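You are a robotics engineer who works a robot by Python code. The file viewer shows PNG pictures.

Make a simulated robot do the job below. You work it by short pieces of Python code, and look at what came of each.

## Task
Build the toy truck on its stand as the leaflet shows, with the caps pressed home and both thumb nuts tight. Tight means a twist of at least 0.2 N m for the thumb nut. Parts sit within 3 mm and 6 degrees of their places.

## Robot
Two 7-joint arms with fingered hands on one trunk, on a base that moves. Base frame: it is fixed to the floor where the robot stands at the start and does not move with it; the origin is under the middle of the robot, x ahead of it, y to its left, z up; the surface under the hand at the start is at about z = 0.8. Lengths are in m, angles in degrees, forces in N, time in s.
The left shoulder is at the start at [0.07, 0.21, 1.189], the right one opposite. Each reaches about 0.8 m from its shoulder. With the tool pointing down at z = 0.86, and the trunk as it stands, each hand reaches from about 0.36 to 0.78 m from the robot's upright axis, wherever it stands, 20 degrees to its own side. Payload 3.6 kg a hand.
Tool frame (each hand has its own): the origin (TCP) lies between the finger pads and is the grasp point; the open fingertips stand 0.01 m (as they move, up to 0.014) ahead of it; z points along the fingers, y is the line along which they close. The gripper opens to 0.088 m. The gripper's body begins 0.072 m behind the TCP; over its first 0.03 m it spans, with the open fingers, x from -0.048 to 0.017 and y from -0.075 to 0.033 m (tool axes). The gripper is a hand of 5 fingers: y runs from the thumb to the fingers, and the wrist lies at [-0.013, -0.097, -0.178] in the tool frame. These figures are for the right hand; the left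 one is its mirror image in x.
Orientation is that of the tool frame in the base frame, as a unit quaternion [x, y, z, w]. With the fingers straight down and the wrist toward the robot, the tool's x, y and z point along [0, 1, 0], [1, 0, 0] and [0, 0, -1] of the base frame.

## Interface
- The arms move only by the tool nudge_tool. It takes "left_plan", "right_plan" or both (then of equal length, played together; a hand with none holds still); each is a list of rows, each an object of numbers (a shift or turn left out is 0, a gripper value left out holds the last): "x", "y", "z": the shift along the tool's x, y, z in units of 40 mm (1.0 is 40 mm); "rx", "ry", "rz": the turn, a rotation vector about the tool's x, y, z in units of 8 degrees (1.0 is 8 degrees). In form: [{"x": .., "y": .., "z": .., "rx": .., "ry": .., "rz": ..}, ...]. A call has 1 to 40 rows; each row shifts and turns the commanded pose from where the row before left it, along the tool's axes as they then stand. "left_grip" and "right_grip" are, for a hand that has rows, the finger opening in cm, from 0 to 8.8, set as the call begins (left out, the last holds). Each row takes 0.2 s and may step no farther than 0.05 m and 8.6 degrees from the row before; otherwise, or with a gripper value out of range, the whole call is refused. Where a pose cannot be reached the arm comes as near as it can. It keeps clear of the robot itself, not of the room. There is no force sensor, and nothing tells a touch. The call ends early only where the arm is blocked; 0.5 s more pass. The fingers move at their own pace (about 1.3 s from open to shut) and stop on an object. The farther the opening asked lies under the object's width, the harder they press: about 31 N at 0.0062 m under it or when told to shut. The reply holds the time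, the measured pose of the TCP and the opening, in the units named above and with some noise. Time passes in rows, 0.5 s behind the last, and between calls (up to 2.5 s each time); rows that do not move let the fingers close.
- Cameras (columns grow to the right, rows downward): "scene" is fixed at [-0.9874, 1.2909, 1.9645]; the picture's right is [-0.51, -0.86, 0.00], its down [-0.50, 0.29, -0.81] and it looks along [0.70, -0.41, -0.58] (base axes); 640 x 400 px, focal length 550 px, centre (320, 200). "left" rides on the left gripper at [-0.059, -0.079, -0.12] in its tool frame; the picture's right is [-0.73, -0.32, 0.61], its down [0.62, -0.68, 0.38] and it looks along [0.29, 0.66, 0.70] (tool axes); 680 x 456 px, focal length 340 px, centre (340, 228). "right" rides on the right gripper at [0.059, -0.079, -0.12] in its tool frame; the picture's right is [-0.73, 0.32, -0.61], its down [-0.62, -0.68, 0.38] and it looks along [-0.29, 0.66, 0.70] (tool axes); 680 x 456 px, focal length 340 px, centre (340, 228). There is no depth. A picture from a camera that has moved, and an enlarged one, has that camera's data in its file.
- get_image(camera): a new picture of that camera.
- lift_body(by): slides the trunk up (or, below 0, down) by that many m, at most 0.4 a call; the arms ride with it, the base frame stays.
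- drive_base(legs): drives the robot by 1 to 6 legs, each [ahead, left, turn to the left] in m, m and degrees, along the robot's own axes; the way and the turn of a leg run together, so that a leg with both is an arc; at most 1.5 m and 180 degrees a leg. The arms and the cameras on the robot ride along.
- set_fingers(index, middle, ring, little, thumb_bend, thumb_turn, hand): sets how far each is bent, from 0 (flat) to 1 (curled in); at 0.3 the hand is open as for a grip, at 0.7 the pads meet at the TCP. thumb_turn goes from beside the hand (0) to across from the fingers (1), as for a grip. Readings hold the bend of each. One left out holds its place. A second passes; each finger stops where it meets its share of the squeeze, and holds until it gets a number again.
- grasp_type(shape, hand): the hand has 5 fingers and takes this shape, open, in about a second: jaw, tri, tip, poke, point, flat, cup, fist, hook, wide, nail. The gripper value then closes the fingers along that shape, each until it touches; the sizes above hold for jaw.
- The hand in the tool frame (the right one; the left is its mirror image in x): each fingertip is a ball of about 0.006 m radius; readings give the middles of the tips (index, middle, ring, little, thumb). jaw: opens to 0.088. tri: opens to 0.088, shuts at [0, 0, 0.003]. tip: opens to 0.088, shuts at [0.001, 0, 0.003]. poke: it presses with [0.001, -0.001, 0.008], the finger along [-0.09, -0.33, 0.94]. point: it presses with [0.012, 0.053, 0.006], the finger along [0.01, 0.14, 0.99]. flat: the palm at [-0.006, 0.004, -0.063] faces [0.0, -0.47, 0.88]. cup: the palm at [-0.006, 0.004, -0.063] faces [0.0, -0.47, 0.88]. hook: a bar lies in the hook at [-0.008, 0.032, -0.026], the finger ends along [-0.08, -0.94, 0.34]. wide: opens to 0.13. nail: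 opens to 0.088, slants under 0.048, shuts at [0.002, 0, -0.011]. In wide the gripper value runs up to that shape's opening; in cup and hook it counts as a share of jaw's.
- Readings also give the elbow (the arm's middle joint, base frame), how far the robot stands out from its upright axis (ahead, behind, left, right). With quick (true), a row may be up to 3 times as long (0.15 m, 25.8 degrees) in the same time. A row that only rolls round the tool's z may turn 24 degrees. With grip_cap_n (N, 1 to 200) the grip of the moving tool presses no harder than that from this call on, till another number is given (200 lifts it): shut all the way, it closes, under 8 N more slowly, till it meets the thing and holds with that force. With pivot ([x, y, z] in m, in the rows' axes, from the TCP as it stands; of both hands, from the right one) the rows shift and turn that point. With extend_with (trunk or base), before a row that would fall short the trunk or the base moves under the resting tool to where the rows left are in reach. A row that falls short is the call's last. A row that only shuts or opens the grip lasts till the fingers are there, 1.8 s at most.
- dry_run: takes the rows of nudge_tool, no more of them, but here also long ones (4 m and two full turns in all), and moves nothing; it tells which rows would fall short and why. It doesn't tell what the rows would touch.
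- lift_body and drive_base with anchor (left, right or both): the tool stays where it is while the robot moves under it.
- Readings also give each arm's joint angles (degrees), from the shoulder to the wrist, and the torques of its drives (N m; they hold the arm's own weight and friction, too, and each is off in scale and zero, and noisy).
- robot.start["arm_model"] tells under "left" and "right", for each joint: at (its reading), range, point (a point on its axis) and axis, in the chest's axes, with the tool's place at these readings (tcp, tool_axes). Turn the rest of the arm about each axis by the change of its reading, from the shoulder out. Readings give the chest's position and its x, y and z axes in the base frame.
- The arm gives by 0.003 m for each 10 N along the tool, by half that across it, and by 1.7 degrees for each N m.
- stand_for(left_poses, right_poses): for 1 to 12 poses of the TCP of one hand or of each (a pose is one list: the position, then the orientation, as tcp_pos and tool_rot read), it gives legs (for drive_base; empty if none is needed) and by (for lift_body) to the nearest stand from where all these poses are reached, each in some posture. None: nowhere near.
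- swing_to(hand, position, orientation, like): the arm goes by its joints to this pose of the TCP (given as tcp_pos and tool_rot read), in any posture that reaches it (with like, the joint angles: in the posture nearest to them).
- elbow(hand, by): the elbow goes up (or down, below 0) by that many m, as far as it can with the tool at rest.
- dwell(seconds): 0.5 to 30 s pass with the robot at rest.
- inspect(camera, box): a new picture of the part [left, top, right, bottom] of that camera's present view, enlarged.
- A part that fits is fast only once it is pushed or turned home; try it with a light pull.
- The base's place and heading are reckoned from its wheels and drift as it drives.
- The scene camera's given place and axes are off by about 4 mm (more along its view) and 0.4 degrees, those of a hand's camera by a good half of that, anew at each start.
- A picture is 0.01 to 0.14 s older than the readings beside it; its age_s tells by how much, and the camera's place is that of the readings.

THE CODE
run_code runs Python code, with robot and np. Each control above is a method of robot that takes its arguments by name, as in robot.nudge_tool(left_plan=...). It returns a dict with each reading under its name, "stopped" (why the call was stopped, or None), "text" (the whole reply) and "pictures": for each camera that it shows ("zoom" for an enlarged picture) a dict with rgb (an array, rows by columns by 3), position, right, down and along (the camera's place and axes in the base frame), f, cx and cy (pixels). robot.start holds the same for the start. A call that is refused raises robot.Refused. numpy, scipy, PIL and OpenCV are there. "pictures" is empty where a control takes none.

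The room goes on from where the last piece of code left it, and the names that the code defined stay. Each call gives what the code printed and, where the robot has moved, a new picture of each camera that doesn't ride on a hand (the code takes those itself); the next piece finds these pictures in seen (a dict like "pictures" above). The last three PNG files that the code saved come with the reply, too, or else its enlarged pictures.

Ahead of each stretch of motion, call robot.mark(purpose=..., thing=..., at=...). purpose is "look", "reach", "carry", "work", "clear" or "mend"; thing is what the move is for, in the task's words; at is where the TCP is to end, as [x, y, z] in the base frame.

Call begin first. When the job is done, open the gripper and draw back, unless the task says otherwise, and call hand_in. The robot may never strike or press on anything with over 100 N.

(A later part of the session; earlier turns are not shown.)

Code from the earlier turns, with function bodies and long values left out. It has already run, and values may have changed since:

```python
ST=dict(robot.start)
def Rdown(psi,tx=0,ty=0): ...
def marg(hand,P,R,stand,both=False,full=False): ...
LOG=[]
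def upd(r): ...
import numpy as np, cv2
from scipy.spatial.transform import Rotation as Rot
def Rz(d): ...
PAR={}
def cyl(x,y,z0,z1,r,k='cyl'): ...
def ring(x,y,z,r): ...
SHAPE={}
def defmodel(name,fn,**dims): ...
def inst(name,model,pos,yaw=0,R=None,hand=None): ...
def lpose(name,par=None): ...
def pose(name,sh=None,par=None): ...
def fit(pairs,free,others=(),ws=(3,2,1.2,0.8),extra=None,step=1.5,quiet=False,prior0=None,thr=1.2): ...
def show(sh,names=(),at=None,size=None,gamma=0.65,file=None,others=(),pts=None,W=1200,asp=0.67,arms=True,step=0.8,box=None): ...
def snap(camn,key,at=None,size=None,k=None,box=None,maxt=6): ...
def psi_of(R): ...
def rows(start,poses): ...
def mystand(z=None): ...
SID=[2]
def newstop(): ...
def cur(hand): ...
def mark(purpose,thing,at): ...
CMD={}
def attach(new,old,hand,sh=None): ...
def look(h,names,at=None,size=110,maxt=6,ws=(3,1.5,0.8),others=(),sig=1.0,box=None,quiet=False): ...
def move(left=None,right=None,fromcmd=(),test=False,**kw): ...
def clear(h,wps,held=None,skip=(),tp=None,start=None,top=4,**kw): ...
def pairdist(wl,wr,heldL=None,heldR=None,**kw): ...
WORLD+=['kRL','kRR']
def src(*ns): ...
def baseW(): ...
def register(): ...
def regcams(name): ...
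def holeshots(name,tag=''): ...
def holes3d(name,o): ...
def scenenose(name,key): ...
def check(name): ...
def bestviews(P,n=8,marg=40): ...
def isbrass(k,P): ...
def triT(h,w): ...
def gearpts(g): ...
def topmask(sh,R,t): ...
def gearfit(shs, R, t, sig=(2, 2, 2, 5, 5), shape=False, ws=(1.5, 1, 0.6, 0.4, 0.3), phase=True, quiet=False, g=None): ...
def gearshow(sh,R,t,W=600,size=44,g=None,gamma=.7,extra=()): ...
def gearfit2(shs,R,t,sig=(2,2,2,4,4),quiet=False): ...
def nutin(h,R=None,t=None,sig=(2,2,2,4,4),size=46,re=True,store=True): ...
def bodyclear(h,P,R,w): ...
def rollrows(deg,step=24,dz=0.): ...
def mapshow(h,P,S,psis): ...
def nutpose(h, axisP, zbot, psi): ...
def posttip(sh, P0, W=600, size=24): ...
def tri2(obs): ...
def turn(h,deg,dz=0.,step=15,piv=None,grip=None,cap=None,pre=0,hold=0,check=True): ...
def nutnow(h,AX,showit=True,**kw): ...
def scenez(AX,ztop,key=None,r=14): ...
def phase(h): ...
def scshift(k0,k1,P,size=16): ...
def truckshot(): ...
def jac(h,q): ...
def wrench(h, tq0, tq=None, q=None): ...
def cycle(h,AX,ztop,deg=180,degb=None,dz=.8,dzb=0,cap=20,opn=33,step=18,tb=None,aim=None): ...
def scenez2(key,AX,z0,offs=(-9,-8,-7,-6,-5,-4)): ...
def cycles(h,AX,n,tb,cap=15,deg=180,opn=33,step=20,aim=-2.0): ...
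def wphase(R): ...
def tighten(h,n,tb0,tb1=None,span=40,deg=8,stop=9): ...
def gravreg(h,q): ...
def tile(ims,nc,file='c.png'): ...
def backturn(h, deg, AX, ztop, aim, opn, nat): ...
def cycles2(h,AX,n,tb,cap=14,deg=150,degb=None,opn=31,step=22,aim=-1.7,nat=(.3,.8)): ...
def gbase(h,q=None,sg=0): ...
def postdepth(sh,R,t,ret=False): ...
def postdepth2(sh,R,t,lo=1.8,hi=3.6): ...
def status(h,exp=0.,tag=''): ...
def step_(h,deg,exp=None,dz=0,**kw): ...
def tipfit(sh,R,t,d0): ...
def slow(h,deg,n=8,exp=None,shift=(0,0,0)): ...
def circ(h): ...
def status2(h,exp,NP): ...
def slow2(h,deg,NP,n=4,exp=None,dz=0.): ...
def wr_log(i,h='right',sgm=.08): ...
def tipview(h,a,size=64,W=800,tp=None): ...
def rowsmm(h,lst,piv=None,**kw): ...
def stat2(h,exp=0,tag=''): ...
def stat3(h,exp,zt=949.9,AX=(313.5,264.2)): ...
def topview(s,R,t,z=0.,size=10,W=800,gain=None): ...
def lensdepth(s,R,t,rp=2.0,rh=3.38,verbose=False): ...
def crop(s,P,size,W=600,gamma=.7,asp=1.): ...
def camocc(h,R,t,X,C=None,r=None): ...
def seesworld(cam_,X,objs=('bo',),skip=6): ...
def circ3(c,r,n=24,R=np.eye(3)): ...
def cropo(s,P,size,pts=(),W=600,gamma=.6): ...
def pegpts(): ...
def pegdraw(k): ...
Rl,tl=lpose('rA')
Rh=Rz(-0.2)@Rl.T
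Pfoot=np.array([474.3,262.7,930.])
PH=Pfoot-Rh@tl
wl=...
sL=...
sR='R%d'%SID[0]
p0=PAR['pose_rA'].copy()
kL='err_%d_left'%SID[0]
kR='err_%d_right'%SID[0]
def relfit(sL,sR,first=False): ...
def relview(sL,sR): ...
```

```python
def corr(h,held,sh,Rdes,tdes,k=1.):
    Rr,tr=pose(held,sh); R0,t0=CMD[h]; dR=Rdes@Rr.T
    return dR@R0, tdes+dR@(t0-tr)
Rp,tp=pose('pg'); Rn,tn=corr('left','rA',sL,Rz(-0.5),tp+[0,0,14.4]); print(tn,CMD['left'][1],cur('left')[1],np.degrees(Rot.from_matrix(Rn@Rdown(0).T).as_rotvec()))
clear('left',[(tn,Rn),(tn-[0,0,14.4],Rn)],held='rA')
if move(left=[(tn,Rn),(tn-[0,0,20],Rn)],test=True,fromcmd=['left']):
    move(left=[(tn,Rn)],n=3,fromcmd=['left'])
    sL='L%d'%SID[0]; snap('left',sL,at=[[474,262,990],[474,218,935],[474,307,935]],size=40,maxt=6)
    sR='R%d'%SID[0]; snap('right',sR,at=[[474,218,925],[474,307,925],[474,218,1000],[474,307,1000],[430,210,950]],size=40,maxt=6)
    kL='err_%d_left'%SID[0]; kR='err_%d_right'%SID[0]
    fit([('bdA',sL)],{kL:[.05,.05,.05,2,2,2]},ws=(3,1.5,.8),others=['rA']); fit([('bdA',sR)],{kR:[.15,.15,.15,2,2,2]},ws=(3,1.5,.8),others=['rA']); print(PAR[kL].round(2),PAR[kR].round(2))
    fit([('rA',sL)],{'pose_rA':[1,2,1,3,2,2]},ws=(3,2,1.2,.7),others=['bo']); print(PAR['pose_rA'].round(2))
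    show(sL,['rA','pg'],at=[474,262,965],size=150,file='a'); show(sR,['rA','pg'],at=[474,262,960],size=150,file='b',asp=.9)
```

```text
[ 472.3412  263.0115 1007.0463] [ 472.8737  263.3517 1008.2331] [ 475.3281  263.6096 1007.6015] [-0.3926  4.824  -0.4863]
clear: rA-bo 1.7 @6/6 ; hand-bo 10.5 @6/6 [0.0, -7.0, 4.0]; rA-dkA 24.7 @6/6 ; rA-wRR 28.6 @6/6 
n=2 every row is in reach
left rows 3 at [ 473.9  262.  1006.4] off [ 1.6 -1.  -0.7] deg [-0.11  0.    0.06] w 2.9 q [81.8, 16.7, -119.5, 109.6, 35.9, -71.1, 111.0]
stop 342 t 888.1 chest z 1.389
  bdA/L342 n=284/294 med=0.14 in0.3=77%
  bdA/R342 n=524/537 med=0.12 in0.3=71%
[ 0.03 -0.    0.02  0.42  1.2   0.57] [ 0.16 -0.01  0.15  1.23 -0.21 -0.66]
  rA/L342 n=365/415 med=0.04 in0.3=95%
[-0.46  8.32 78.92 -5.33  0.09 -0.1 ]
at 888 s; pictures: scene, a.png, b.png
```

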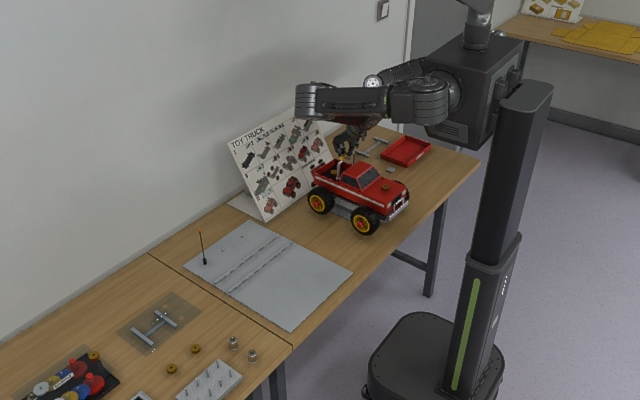

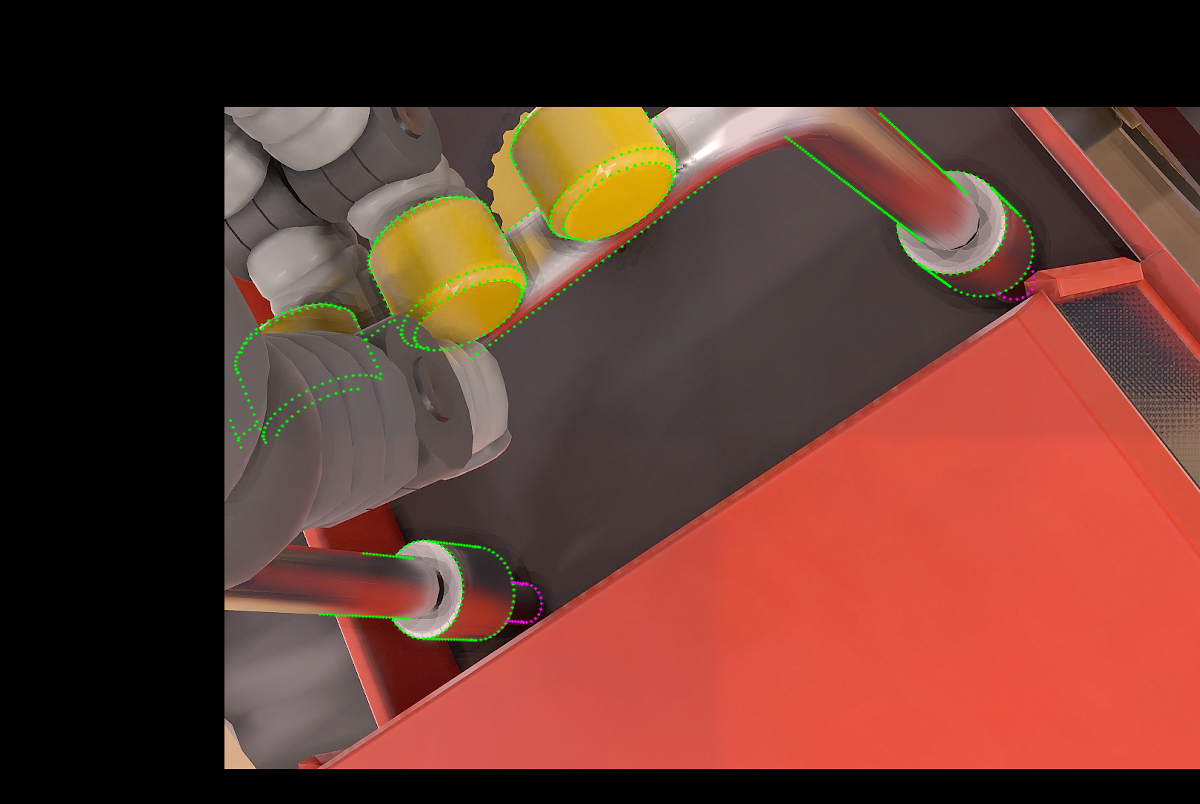

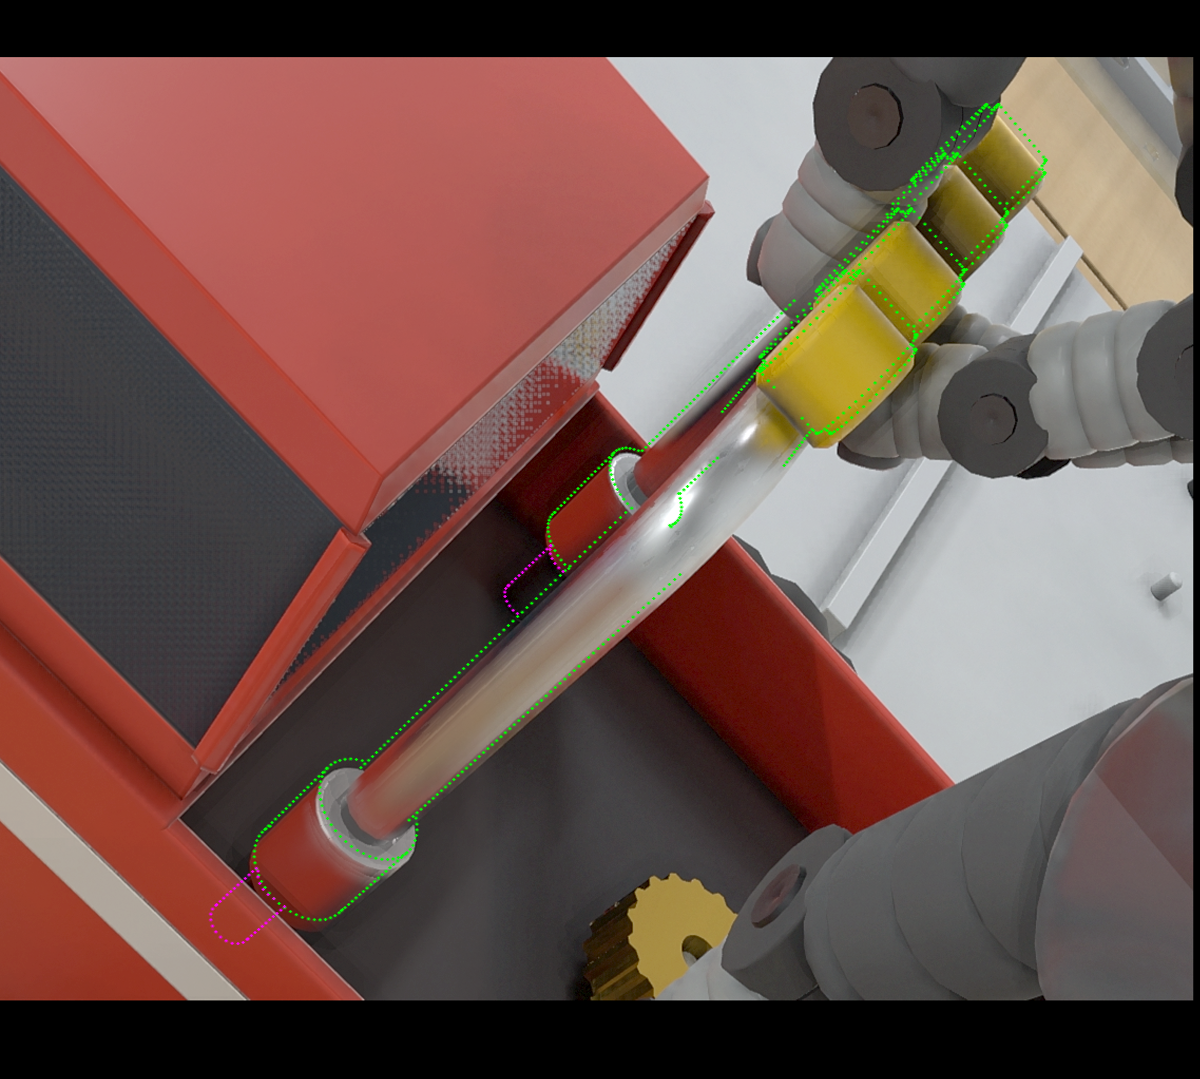

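```python
inst('bdR','body',PAR['pose_bdA'][:3],R=pose('bdA')[0]); fit([('bdR','R341')],{'pose_bdR':[2,2,2,.5,.5,.5]},ws=(3,1.5,.8,.5),others=['rA'])
def relfit2(sL,sR):
    kL='err_%d_left'%SID[0]; kR='err_%d_right'%SID[0]
    fit([('bdR',sR)],{kR:[.3,.3,.3,3,3,3]},ws=(3,1.5,.8,.5),others=['rA'],quiet=True)
    fit([('rA',sL)],{'pose_rA':[1,2,1,3,2,2]},ws=(2,1.2,.7),others=['bo'],quiet=True)
    fit([('rA',sR)],{kL:[.05,.05,.05,2,2,2]},ws=(2,1.2,.7),others=['bo'],quiet=True)
    fit([('rA',sL),('rA',sR),('pg',sL)],{'pose_rA':[1,1,1,2,2,2],kL:[.1,.1,.1,2,2,2]},ws=(1,.6,.4),others=['rA','bo'],step=.7,thr=.8)
    Rr,tr=pose('rA',sL); Rp,tp=pose('pg'); d=Rp.T@(tr-tp); ang=np.degrees(Rot.from_matrix(Rp.T@Rr).as_rotvec())
    print('errL',PAR[kL].round(2),'bar in hand',PAR['pose_rA'].round(2)); print('bar - pegs',d.round(2),'deg',ang.round(2),'feet',[(Rp.T@(Rr@np.array([0,s_*44.,0])+tr-tp)-[0,s_*44,0]).round(2).tolist() for s_ in(-1,1)])
    return d,ang
d,ang=relfit2(sL,sR)
def relview(sL,sR):
    Rr,tr=pose('rA',sL); o=[]
    for s in (sL,sR):
        for k,s_ in (('R',-1),('L',1)):
            f=Rr@np.array([0,s_*43.93,0.2])+tr; o.append(cropo(s,(pegpts()[k][0]+[0,0,10]+f)/2+[0,0,3],34,pegdraw(k)+[(circ3(f,6.46,40,Rr),(0,255,255)),(circ3(f+Rr[:,2]*14.5,6.46,40,Rr),(0,255,255))],W=470,gamma=.45))
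    tile(o,4)
relview(sL,sR)
```

```text
bdR/R341 n=522/552 med=0.08 in0.3=80%
  rA/L342 n=796/891 med=0.04 in0.3=99%
  rA/R342 n=814/929 med=0.07 in0.3=92%
  pg/L342 n=41/41 med=0.11 in0.3=97%
errL [0.08 0.1  0.05 0.56 0.96 0.24] bar in hand [-0.45  8.33 79.01 -5.31  0.09 -0.11]
bar - pegs [ 0.82 -0.41 14.64] deg [-0.14 -0.87  0.34] feet [[1.08, -0.41, 14.75], [0.57, -0.41, 14.54]]
at 888 s; pictures: c.png
```

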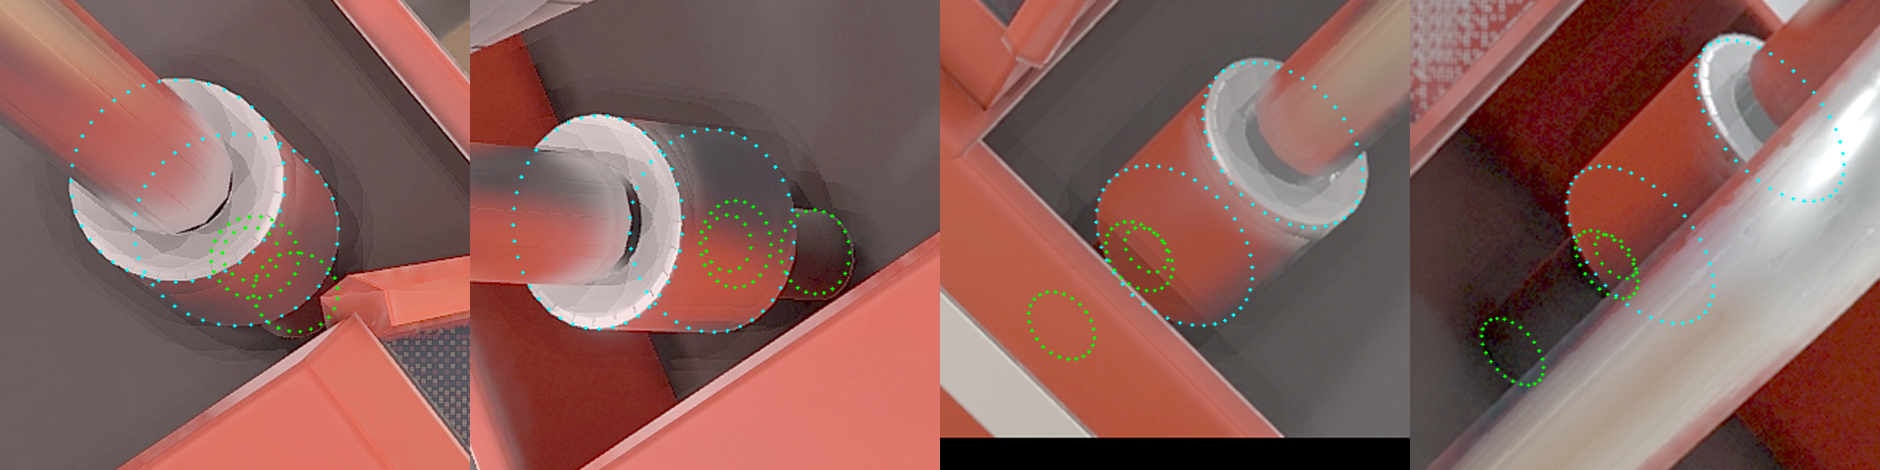

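```python
Rp,tp=pose('pg'); Rn,tn=corr('left','rA',sL,Rz(-0.45),tp+[-.2,0,13.2]); print(tn,CMD['left'][1])
move(left=[(tn,Rn,1.2),(tn-[0,0,6.5],Rn,2.5)],n=4,fromcmd=['left'])
def snaps():
    sL='L%d'%SID[0]; snap('left',sL,at=[[474,262,995],[474,218,925],[474,307,925]],size=44,maxt=6)
    sR='R%d'%SID[0]; snap('right',sR,at=[[474,218,925],[474,307,925],[474,218,1000],[474,307,1000],[430,210,950]],size=40,maxt=6)
    fit([('bdA',sL)],{'err_%d_left'%SID[0]:[.05,.05,.05,2,2,2]},ws=(3,1.5,.8),others=['rA'],quiet=True)
    fit([('rA',sL)],{'pose_rA':[1,2,2,3,2,2]},ws=(3,2,1.2,.7),others=['bo'])
    return sL,sR
sL,sR=snaps(); d,ang=relfit2(sL,sR); relview(sL,sR)
```

```text
[ 472.5473  263.2689 1005.6515] [ 472.3412  263.0115 1007.0463]
left rows 4 at [475.1 263.9 998.5] off [ 2.5  0.7 -0.7] deg [-0.03 -0.02  0.28] w 2.9 q [81.0, 16.6, -119.6, 108.2, 36.2, -70.1, 110.1]
stop 343 t 889.3 chest z 1.389
  rA/L343 n=364/415 med=0.04 in0.3=95%
  rA/L343 n=784/889 med=0.04 in0.3=98%
  rA/R343 n=805/921 med=0.08 in0.3=95%
  pg/L343 n=8/8 med=0.08 in0.3=100%
errL [ 0.06  0.06 -0.02  0.45  0.53  0.32] bar in hand [-1.05  8.13 79.08 -5.18 -0.35  0.11]
bar - pegs [0.53 0.71 6.75] deg [-0.42  0.08  0.1 ] feet [[0.6, 0.71, 7.07], [0.45, 0.71, 6.42]]
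at 889 s; pictures: scene, c.png
```

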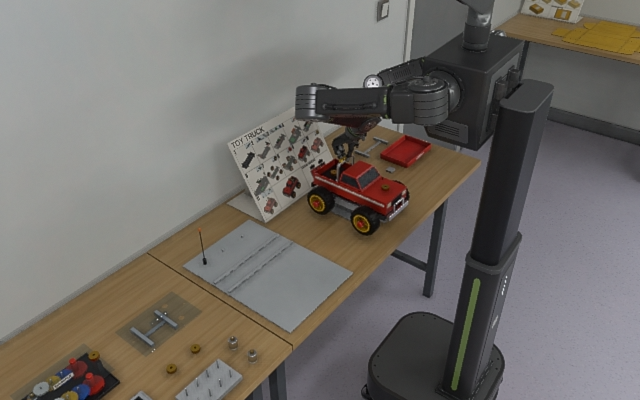

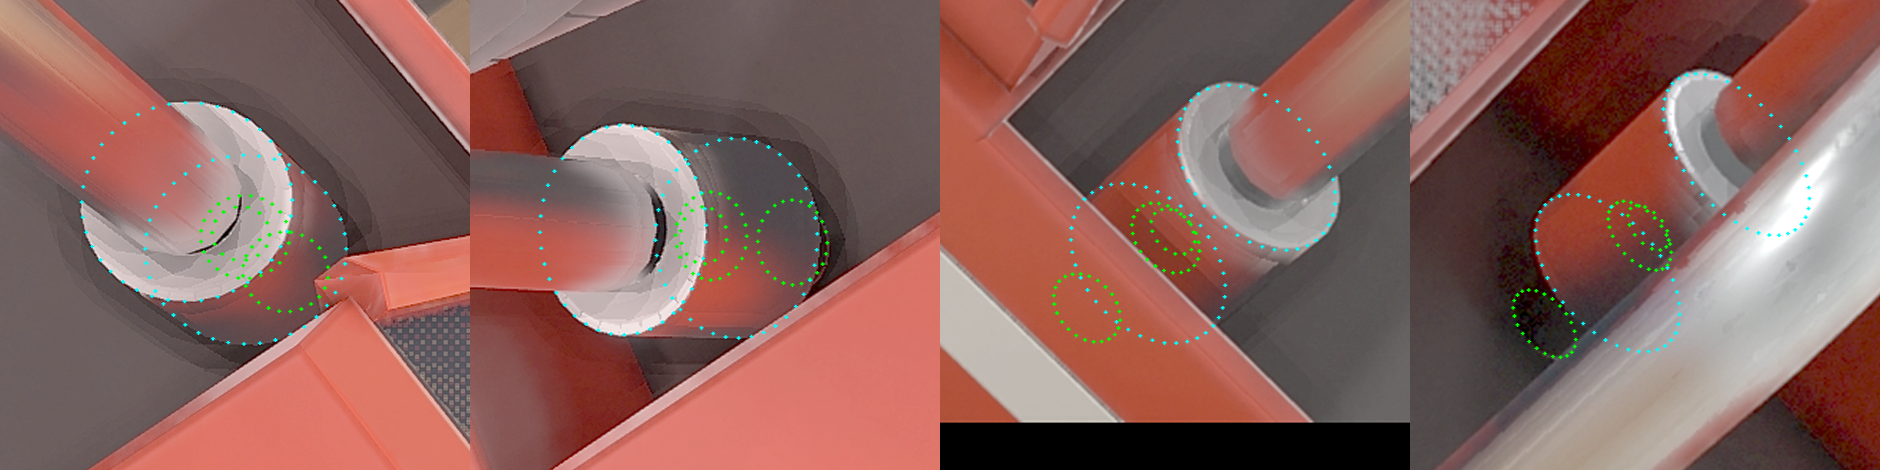

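```python
Rn,t0=CMD['left']; tn=t0+[-.4,-.7,-9.0]; mark('work','roll bar',tn+[0,0,2.2])
move(left=[(tn,Rn,3)],n=4,fromcmd=['left'])
sL,sR=snaps(); d,ang=relfit2(sL,sR); relview(sL,sR); print(wr_log(len(LOG)-1,'left')[0].round(2),np.array(ST['left_fingertips'])[[0,1,4]]*1000)
```

```text
left rows 4 at [473.3 262.3 991.3] off [ 1.2 -0.3  1.2] deg [-0.1  -0.23  0.13] w 2.6 q [80.0, 15.7, -120.7, 106.6, 35.0, -69.1, 111.0]
stop 344 t 890.5 chest z 1.3929
  rA/L344 n=340/393 med=0.04 in0.3=95%
  rA/L344 n=740/839 med=0.04 in0.3=99%
  rA/R344 n=784/901 med=0.08 in0.3=96%
errL [ 0.1   0.2   0.09  1.54  1.65 -0.28] bar in hand [-0.14  8.18 78.7  -5.25  0.23 -0.13]
bar - pegs [ 0.04  1.04 -0.6 ] deg [ 0.15 -0.06  0.26] feet [[0.24, 1.04, -0.72], [-0.16, 1.04, -0.49]]
[-0.53  1.05  3.95  0.02  0.02  0.  ] [[-7.7  8.3  2.4]
 [ 6.9  8.2  3.4]
 [ 0.2 -6.9  3.6]]
at 890 s; pictures: scene, c.png
```

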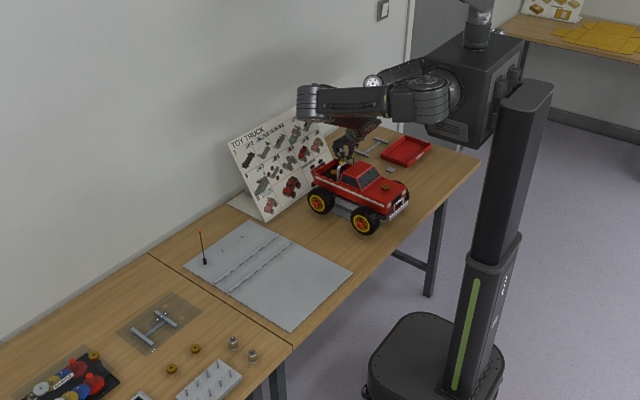

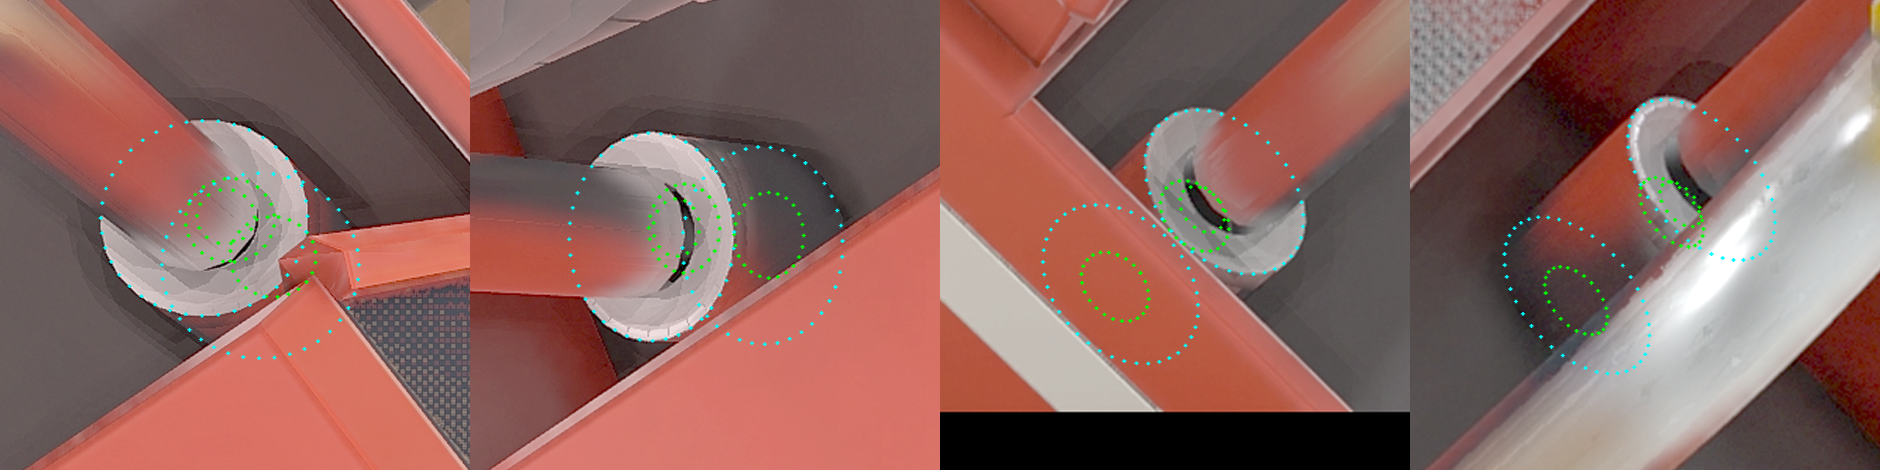

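```python
Rn,t0=CMD['left']
move(left=[(t0+[0,0,-2.6],Rn,2)],n=2,fromcmd=['left']); print(wr_log(len(LOG)-1,'left')[0].round(2))
sL,sR=snaps(); d,ang=relfit2(sL,sR)
Rn,t0=CMD['left']; up=(cur('left')[1][2]-t0[2])
move(left=[(t0+[0,0,up+2.6],Rn,2)],n=3,fromcmd=['left'],lg=0,cap=4); print(wr_log(len(LOG)-1,'left')[0].round(2))
sL,sR=snaps(); d,ang=relfit2(sL,sR); relview(sL,sR); print(np.array(ST['left_fingertips'])[[0,1,4]]*1000)
```

```text
left rows 2 at [473.9 261.9 991.2] off [ 1.8 -0.7  3.6] deg [-0.08 -0.28  0.1 ] w 3.2 q [79.8, 15.7, -120.7, 106.6, 34.8, -69.1, 111.1]
stop 345 t 891.0 chest z 1.3929
[-0.73  0.82  8.43 -0.02  0.01 -0.05]
  rA/L345 n=341/391 med=0.05 in0.3=93%
  rA/L345 n=755/858 med=0.04 in0.3=98%
  rA/R345 n=753/898 med=0.07 in0.3=93%
errL [-0.04  0.1   0.04  0.59 -0.84  2.39] bar in hand [-0.06  8.09 78.13 -5.2   0.25 -0.13]
bar - pegs [-0.12 -1.95  2.49] deg [ 0.05 -0.16  0.19] feet [[0.03, -1.95, 2.45], [-0.27, -1.95, 2.52]]
left rows 3 at [473.8 263.1 993.7] off [ 1.7  0.5 -2.5] deg [-0.07 -0.03  0.16] w 2.4 q [80.2, 16.0, -120.4, 107.4, 35.3, -69.7, 110.9]
stop 346 t 892.1 chest z 1.3934
[ 0.39 -1.8  -5.48 -0.02  0.   -0.03]
  rA/L346 n=346/379 med=0.04 in0.3=95%
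  rA/L346 n=737/808 med=0.04 in0.3=98%
  rA/R346 n=745/875 med=0.09 in0.3=95%
errL [ 0.08  0.16  0.06  0.51  1.08 -0.17] bar in hand [-0.46  9.18 81.1  -5.45  0.14 -0.1 ]
bar - pegs [ 0.04  0.93 -0.63] deg [ 0.06 -0.11  0.24] feet [[0.22, 0.93, -0.68], [-0.15, 0.93, -0.58]]
[[-7.9  9.4  3.1]
 [ 8.9  9.5  4.4]
 [-1.7 -6.2  2.1]]
at 892 s; pictures: scene, c.png
```

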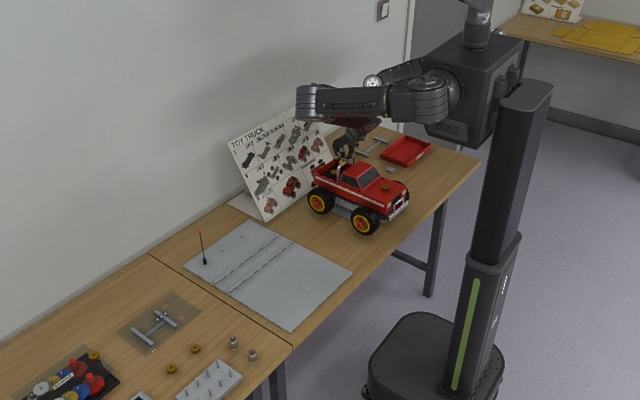

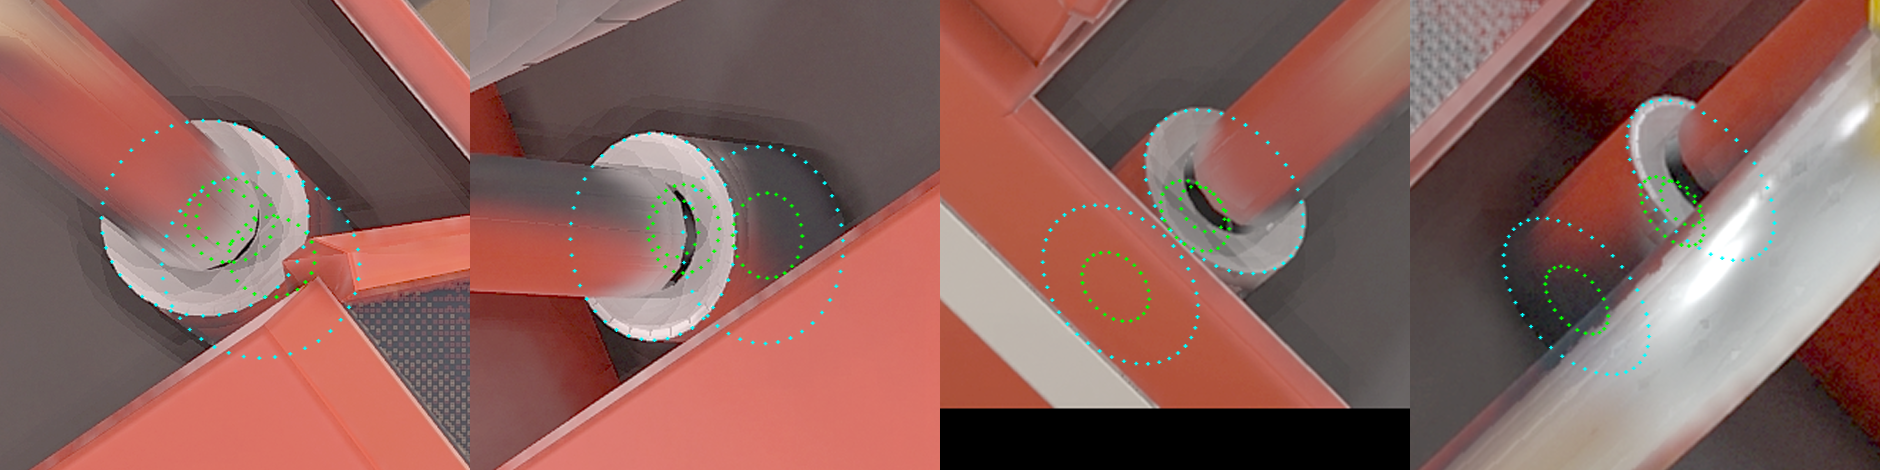

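```python
Rr,tr=pose('rA',sL); inst('rT','roll2',tr,R=Rr); 
if 'rT' not in WORLD: WORLD.append('rT')
S=mystand()
print('pick',[(p,int(marg('left',np.array([.6388,.7826,.944]),Rdown(p),S))) for p in range(-30,121,15)])
print('put',[(p,int(marg('left',np.array([.3538,.215,1.075]),Rdown(p),S)),int(marg('left',np.array([.3538,.215,1.11]),Rdown(p),S))) for p in range(-180,91,15)])
R0,t0=CMD['left']
for pk,pu in ((25,-90),(25,-110),(40,-90),(25,0),(25,25),(25,-60)):
    wl=[(t0+[0,0,35],R0),(np.array([500,400,1050.]),Rdown(0)),(np.array([590,700,1010.]),Rdown(pk)),(np.array([638.8,782.6,985.]),Rdown(pk)),(np.array([638.8,782.6,944.]),Rdown(pk)),(np.array([638.8,782.6,985.]),Rdown(pk)),
        (np.array([480,560,1090.]),Rdown((pk*2+pu)/3)),(np.array([350,300,1115.]),Rdown(pu)),(np.array([353.8,215,1110.]),Rdown(pu)),(np.array([353.8,215,1070.]),Rdown(pu))]
    ps_=[CMD['left']]+[(w[1],w[0]) for w in wl]; txt=robot.dry_run(left_plan=rows(ps_[0],ps_[1:]))['text']; print(pk,pu,'\n'.join(l for l in txt.split('\n') if 'fingertips at' not in l)[:400])
```

```text
pick [(-30, -57), (-15, -35), (0, -16), (15, -3), (30, 27), (45, 28), (60, 19), (75, -13), (90, -31), (105, -52), (120, -75)]
put [(-180, 17, 16), (-165, 23, 22), (-150, 28, 27), (-135, 33, 33), (-120, 30, 27), (-105, 24, 21), (-90, 19, 16), (-75, 14, 11), (-60, 11, 8), (-45, 9, 6), (-30, 9, 6), (-15, 11, 7), (0, 6, 8), (15, 2, 4), (30, 0, 1), (45, -3, -1), (60, -6, -5), (75, -1, -3), (90, -1, 0)]
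25 -90 every row is in reach
25 -110 every row is in reach
40 -90 every row is in reach
25 0 left hand would fall short: row 8, 9 (row 8: joint 4, 6 at its end (1 is at the shoulder); short by 0.133 m and 8.0 degrees; another posture of the arm reaches the last pose; with extend_with the robot looks for a place from which the rows are in reach)
25 25 every row is in reach
25 -60 every row is in reach
at 892 s; pictures: scene
```

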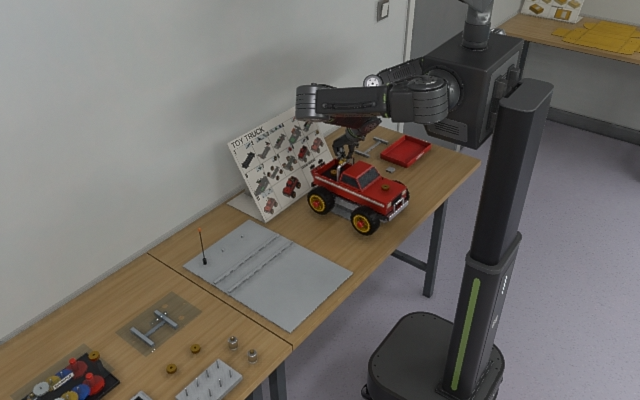

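```python
pk=33; PA=np.array([638.8,782.6,980.])
wl=[(t0+[0,0,32],R0,16),(np.array([490,340,1052.]),Rdown(3)),(np.array([560,600,1035.]),Rdown(22)),(np.array([630,770,1000.]),Rdown(pk)),(PA,Rdown(pk),20)]
clear('left',wl,tp=triT('left',24),top=5); print(pairdist(wl,[(cur('right')[1],cur('right')[0])]))
if move(left=wl,test=True,fromcmd=['left']):
    mark('reach','aerial',PA); move(left=wl,fromcmd=['left'],lg=24,pre=2)
    upd(robot.grasp_type(shape='tip',hand='left')); newstop(); print(np.array(ST['left_fingertips'])*1000,ST['left_joint angles'])
    sL='L%d'%SID[0]; snap('left',sL,at=[[638.8,782.6,806],[638.8,782.6,946]],size=36,maxt=4)
    sS='S%d'%SID[0]; snap('scene',sS,at=[[638.8,782.6,806],[638.8,782.6,946]],size=36,k=6,maxt=2)
    show(sL,['ant'],at=[638.8,782.6,890],size=120,file='a')
```

```text
clear: hand-rT 4.5 @3/60 [-7.0, 18.0, 3.0]; hand-bo 11.9 @1/60 [0.0, -18.0, 2.0]; hand-ant 28.4 @60/60 [-7.0, 18.0, 3.0]; hand-ch 69.0 @1/60 [-7.0, 18.0, 3.0]; hand-pcA 88.6 @1/60 [0.0, -18.0, 2.0]
[71, 72, 81, 111, 145, 179, 202, 223, 247, 272, 298, 324, 351, 378, 406, 435, 465, 493, 502, 505]
n=20 every row is in reach
left rows 22 at [640.5 781.6 979.5] off [ 1.7 -1.  -0.5] deg [-0.22 -0.08 -0.19] w 24.0 q [73.8, 46.7, -118.5, 44.4, 77.1, -23.9, 53.3]
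stop 347 t 898.8 chest z 1.3977
[[ -2.8  48.9   2.2]
 [  8.4  -2.7 -35.5]
 [ 20.7  -6.3 -46.3]
 [ 31.   -7.2 -52.4]
 [  0.4 -49.    1.2]] [73.8, 46.8, -118.5, 44.4, 77.0, -24.0, 53.3]
at 900 s; pictures: scene, a.png
```

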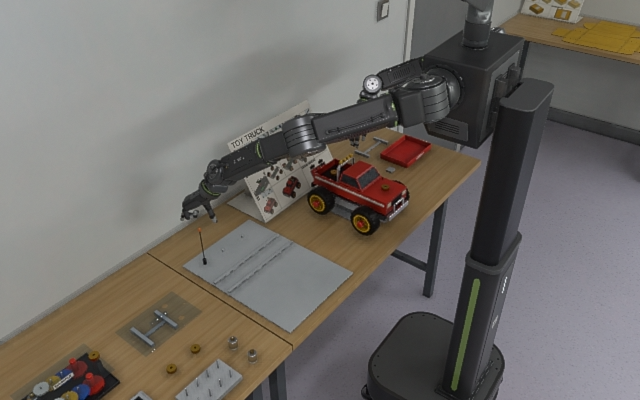

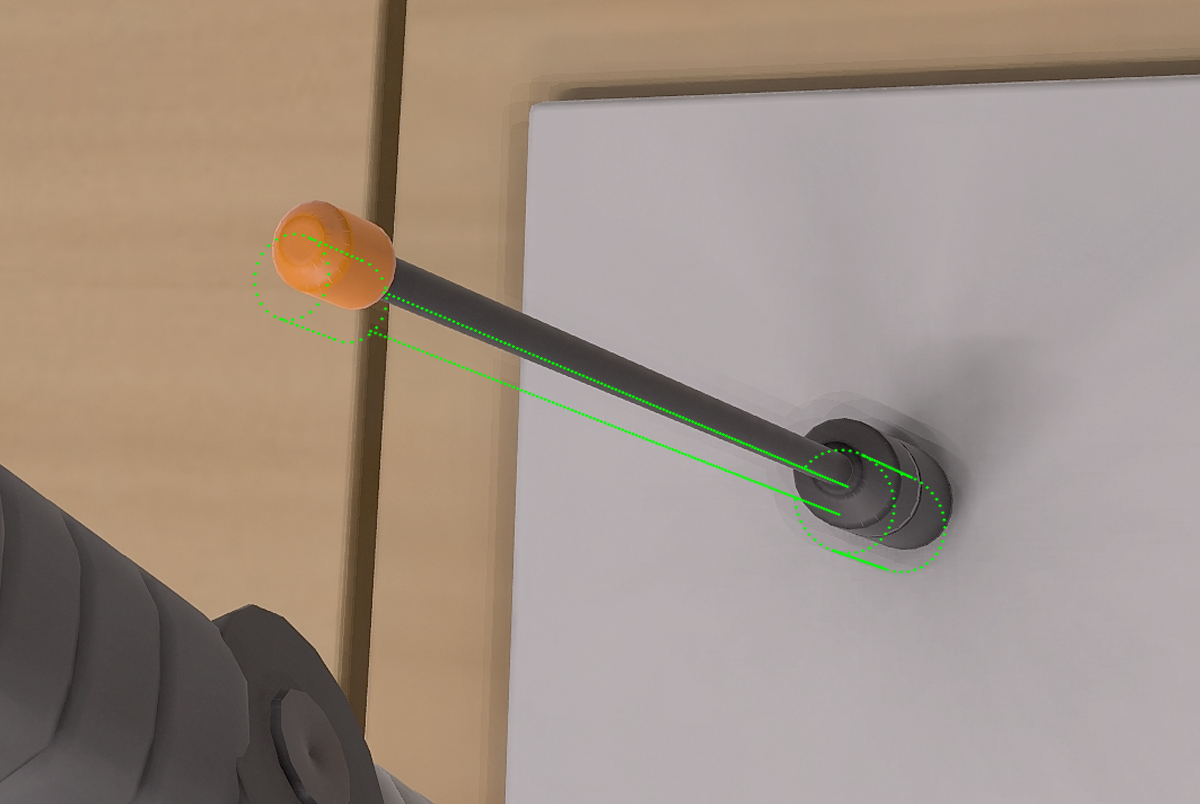

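```python
defmodel('ant2',lambda d:[cyl(0,0,0.2,d.z0,d.r0),cyl(0,0,d.z0+4,d.z1,d.r,'side'),cyl(0,0,d.z1+.8,d.z2-d.ch,d.r2),ring(0,0,d.z2,d.r2-d.ch*.9)],z0=19.5,r0=5.9,z1=130.5,r=1.8,z2=140,r2=3.5,ch=2)
inst('a2','ant2',[641.6,782.3,806])
fit([('a2',sL)],{'pose_a2':[3,3,.3,.1,.1,.01],'shape_ant2':[1.5,.3,2,.2,2,.3,.5]},ws=(2,1.2,.8,.5),step=.6)
print(PAR['pose_a2'].round(2),dict(zip(SHAPE['ant2'],PAR['shape_ant2'].round(2))))
print([k for k in PAR if isinstance(k,str) and k.startswith('err_122') or isinstance(k,str) and k.startswith('err_110')], 'shot_'+sS in PAR)
show(sL,['a2'],at=[641,782.6,890],size=120,file='a'); show(sS,['a2'],at=[641,782.6,876],size=170,file='b',asp=1.2,W=600)
```

```text
a2/L348 n=597/597 med=0.01 in0.3=99%
[641.72 782.01 805.99  -0.03  -0.09   0.  ] {'z0': np.float64(18.72), 'r0': np.float64(5.95), 'z1': np.float64(130.49), 'r': np.float64(1.78), 'z2': np.float64(139.68), 'r2': np.float64(3.44), 'ch': np.float64(1.65)}
['err_110_left', 'err_110_right', 'err_122_left', 'err_122_right'] False
at 900 s; pictures: a.png, b.png
```

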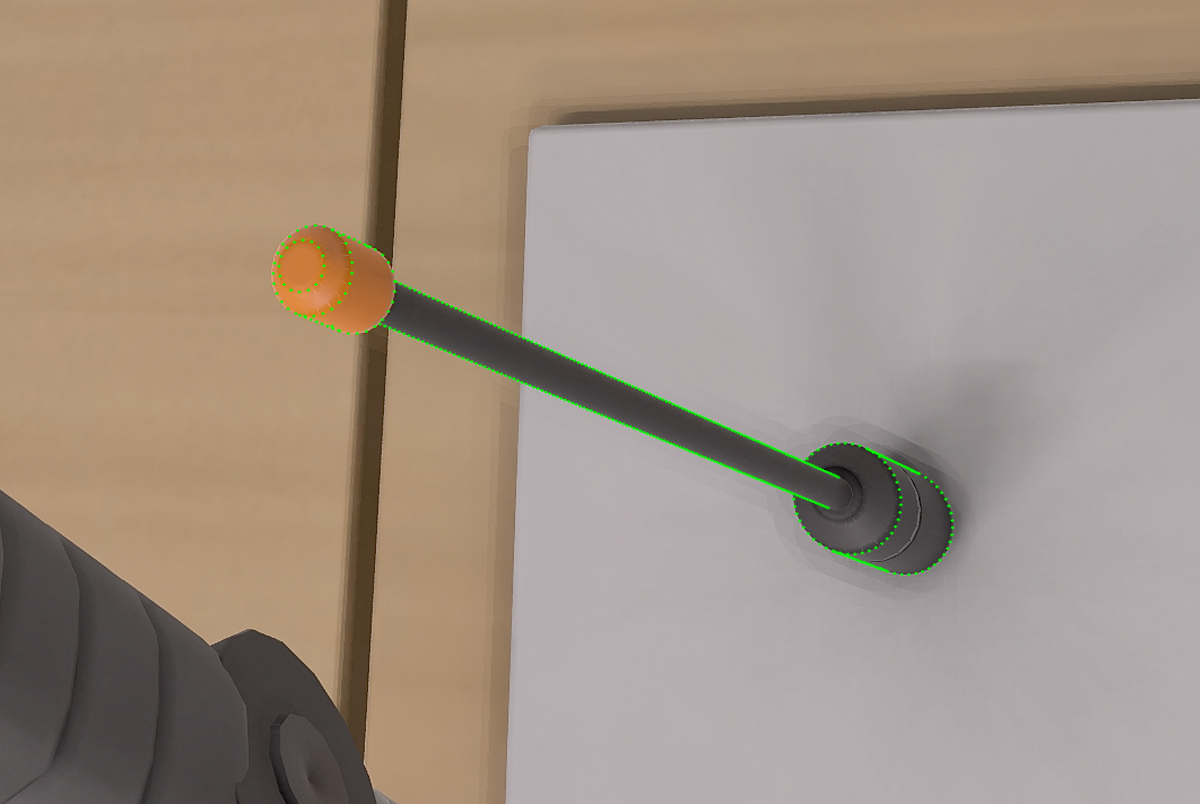

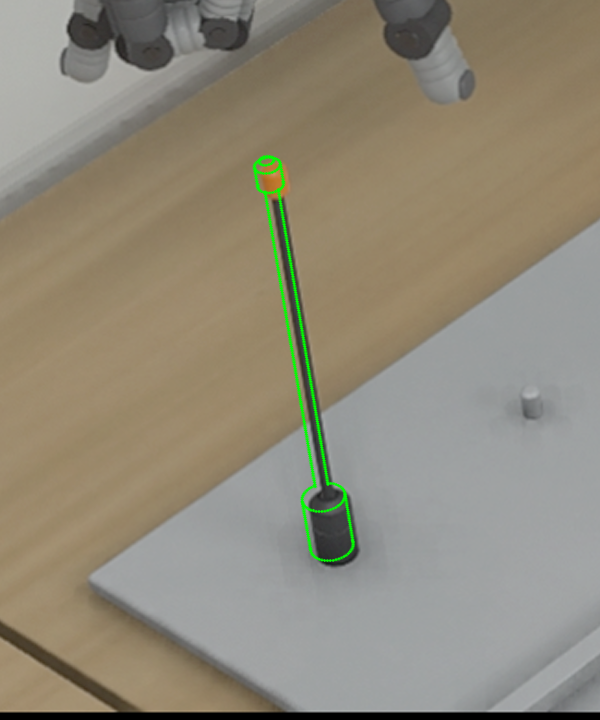

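```python
WORLD[WORLD.index('ant')]='a2'
R0,t0=CMD['left']; Rt,tt=cur('left'); top=pose('a2')[1]+pose('a2')[0]@np.array([0,0,135.]); 
want=top-R0@np.array([-0.5,0,3.0]); P=want-0.7*(tt-t0); print(want,P); mark('reach','aerial',want)
move(left=[(P+[0,0,14],R0,12),(P,R0,7)],fromcmd=['left'],lg=24)
sL=look('left',['a2'],at=[[641.7,782,806],[641.7,782,946]],size=40,maxt=4,ws=(3,1.5,.8),sig=2)
attach('aA','a2','left',sL); Rl,tl=lpose('aA'); print('tip in tool',(Rl@np.array([0,0,135.])+tl).round(2),np.array(ST['left_fingertips'])[[0,4]]*1000)
show(sL,['a2'],at=[641.7,782,915],size=110)
```

```text
[641.2382 782.4867 943.9929] [640.1006 783.1501 944.3448]
left rows 6 at [641.1 782.2 943.4] off [ 1.  -0.9 -1. ] deg [-0.17 -0.05 -0.11] w 27.4 q [65.0, 39.9, -111.7, 29.6, 88.2, -21.3, 38.8]
stop 349 t 901.7 chest z 1.3977
  a2/L349 n=246/246 med=0.02 in0.3=100%
err_349_left [-0.   -0.01 -0.    0.81  0.33  0.39]
tip in tool [-0.14 -0.63  2.77] [[ -0.3  17.    3.2]
 [  0.1 -19.3   1.9]]
at 902 s; pictures: scene, L349.png
```

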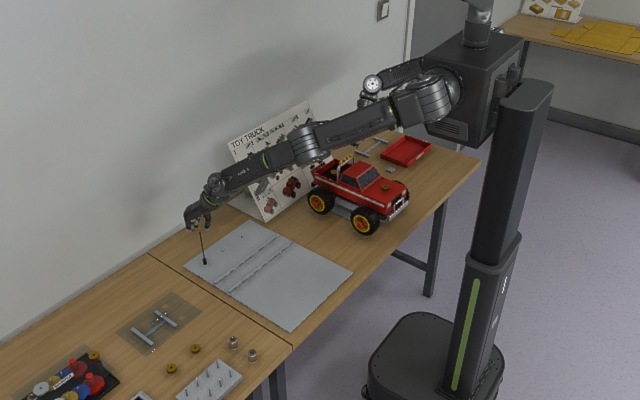

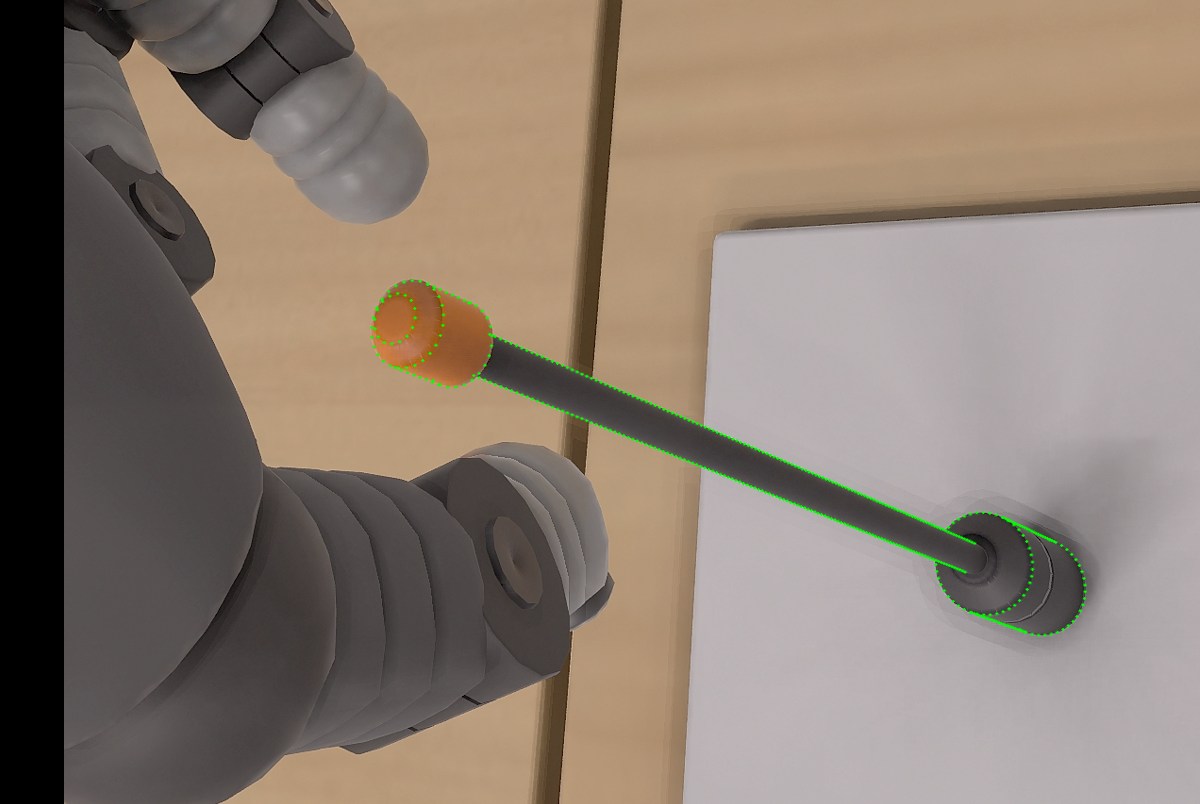

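```python
move(left=[],lg=0,cap=5,n=0)
def antfit(sL,sig=[2,2,2,3,3,.01],ws=(4,3,2,1.2,.7),quiet=False):
    fit([('aA',sL)],{'pose_aA':sig},ws=ws,step=.7,quiet=quiet); Rl,tl=lpose('aA'); print('tip in tool',(Rl@np.array([0,0,135.])+tl).round(2),'foot',tl.round(2),'tips',(np.array(ST['left_fingertips'])[[0,4]]*1000).tolist(),'w',ST['left_grip_width'])
sL='L%d'%SID[0]; snap('left',sL,at=[[641.7,782,806],[641.7,782,946]],size=40,maxt=4); antfit(sL)
show(sL,['aA'],at=[641.7,782,915],size=110)
```

```text
left rows 1 at [641.2 782.  943.5] off [-0.8 -0.5 -0.3] deg [ 0.02 -0.01  0.  ] w 0.0 q [65.0, 39.9, -111.7, 29.6, 88.1, -21.3, 38.9]
stop 350 t 903.6 chest z 1.3977
  aA/L350 n=454/467 med=0.01 in0.3=96%
tip in tool [ 1.   -1.19  2.93] foot [  0.42  -0.68 137.92] tips [[-2.6, 5.2, 3.8], [0.0, -9.4, 2.2]] w 0.0
at 904 s; pictures: scene, L350.png
```

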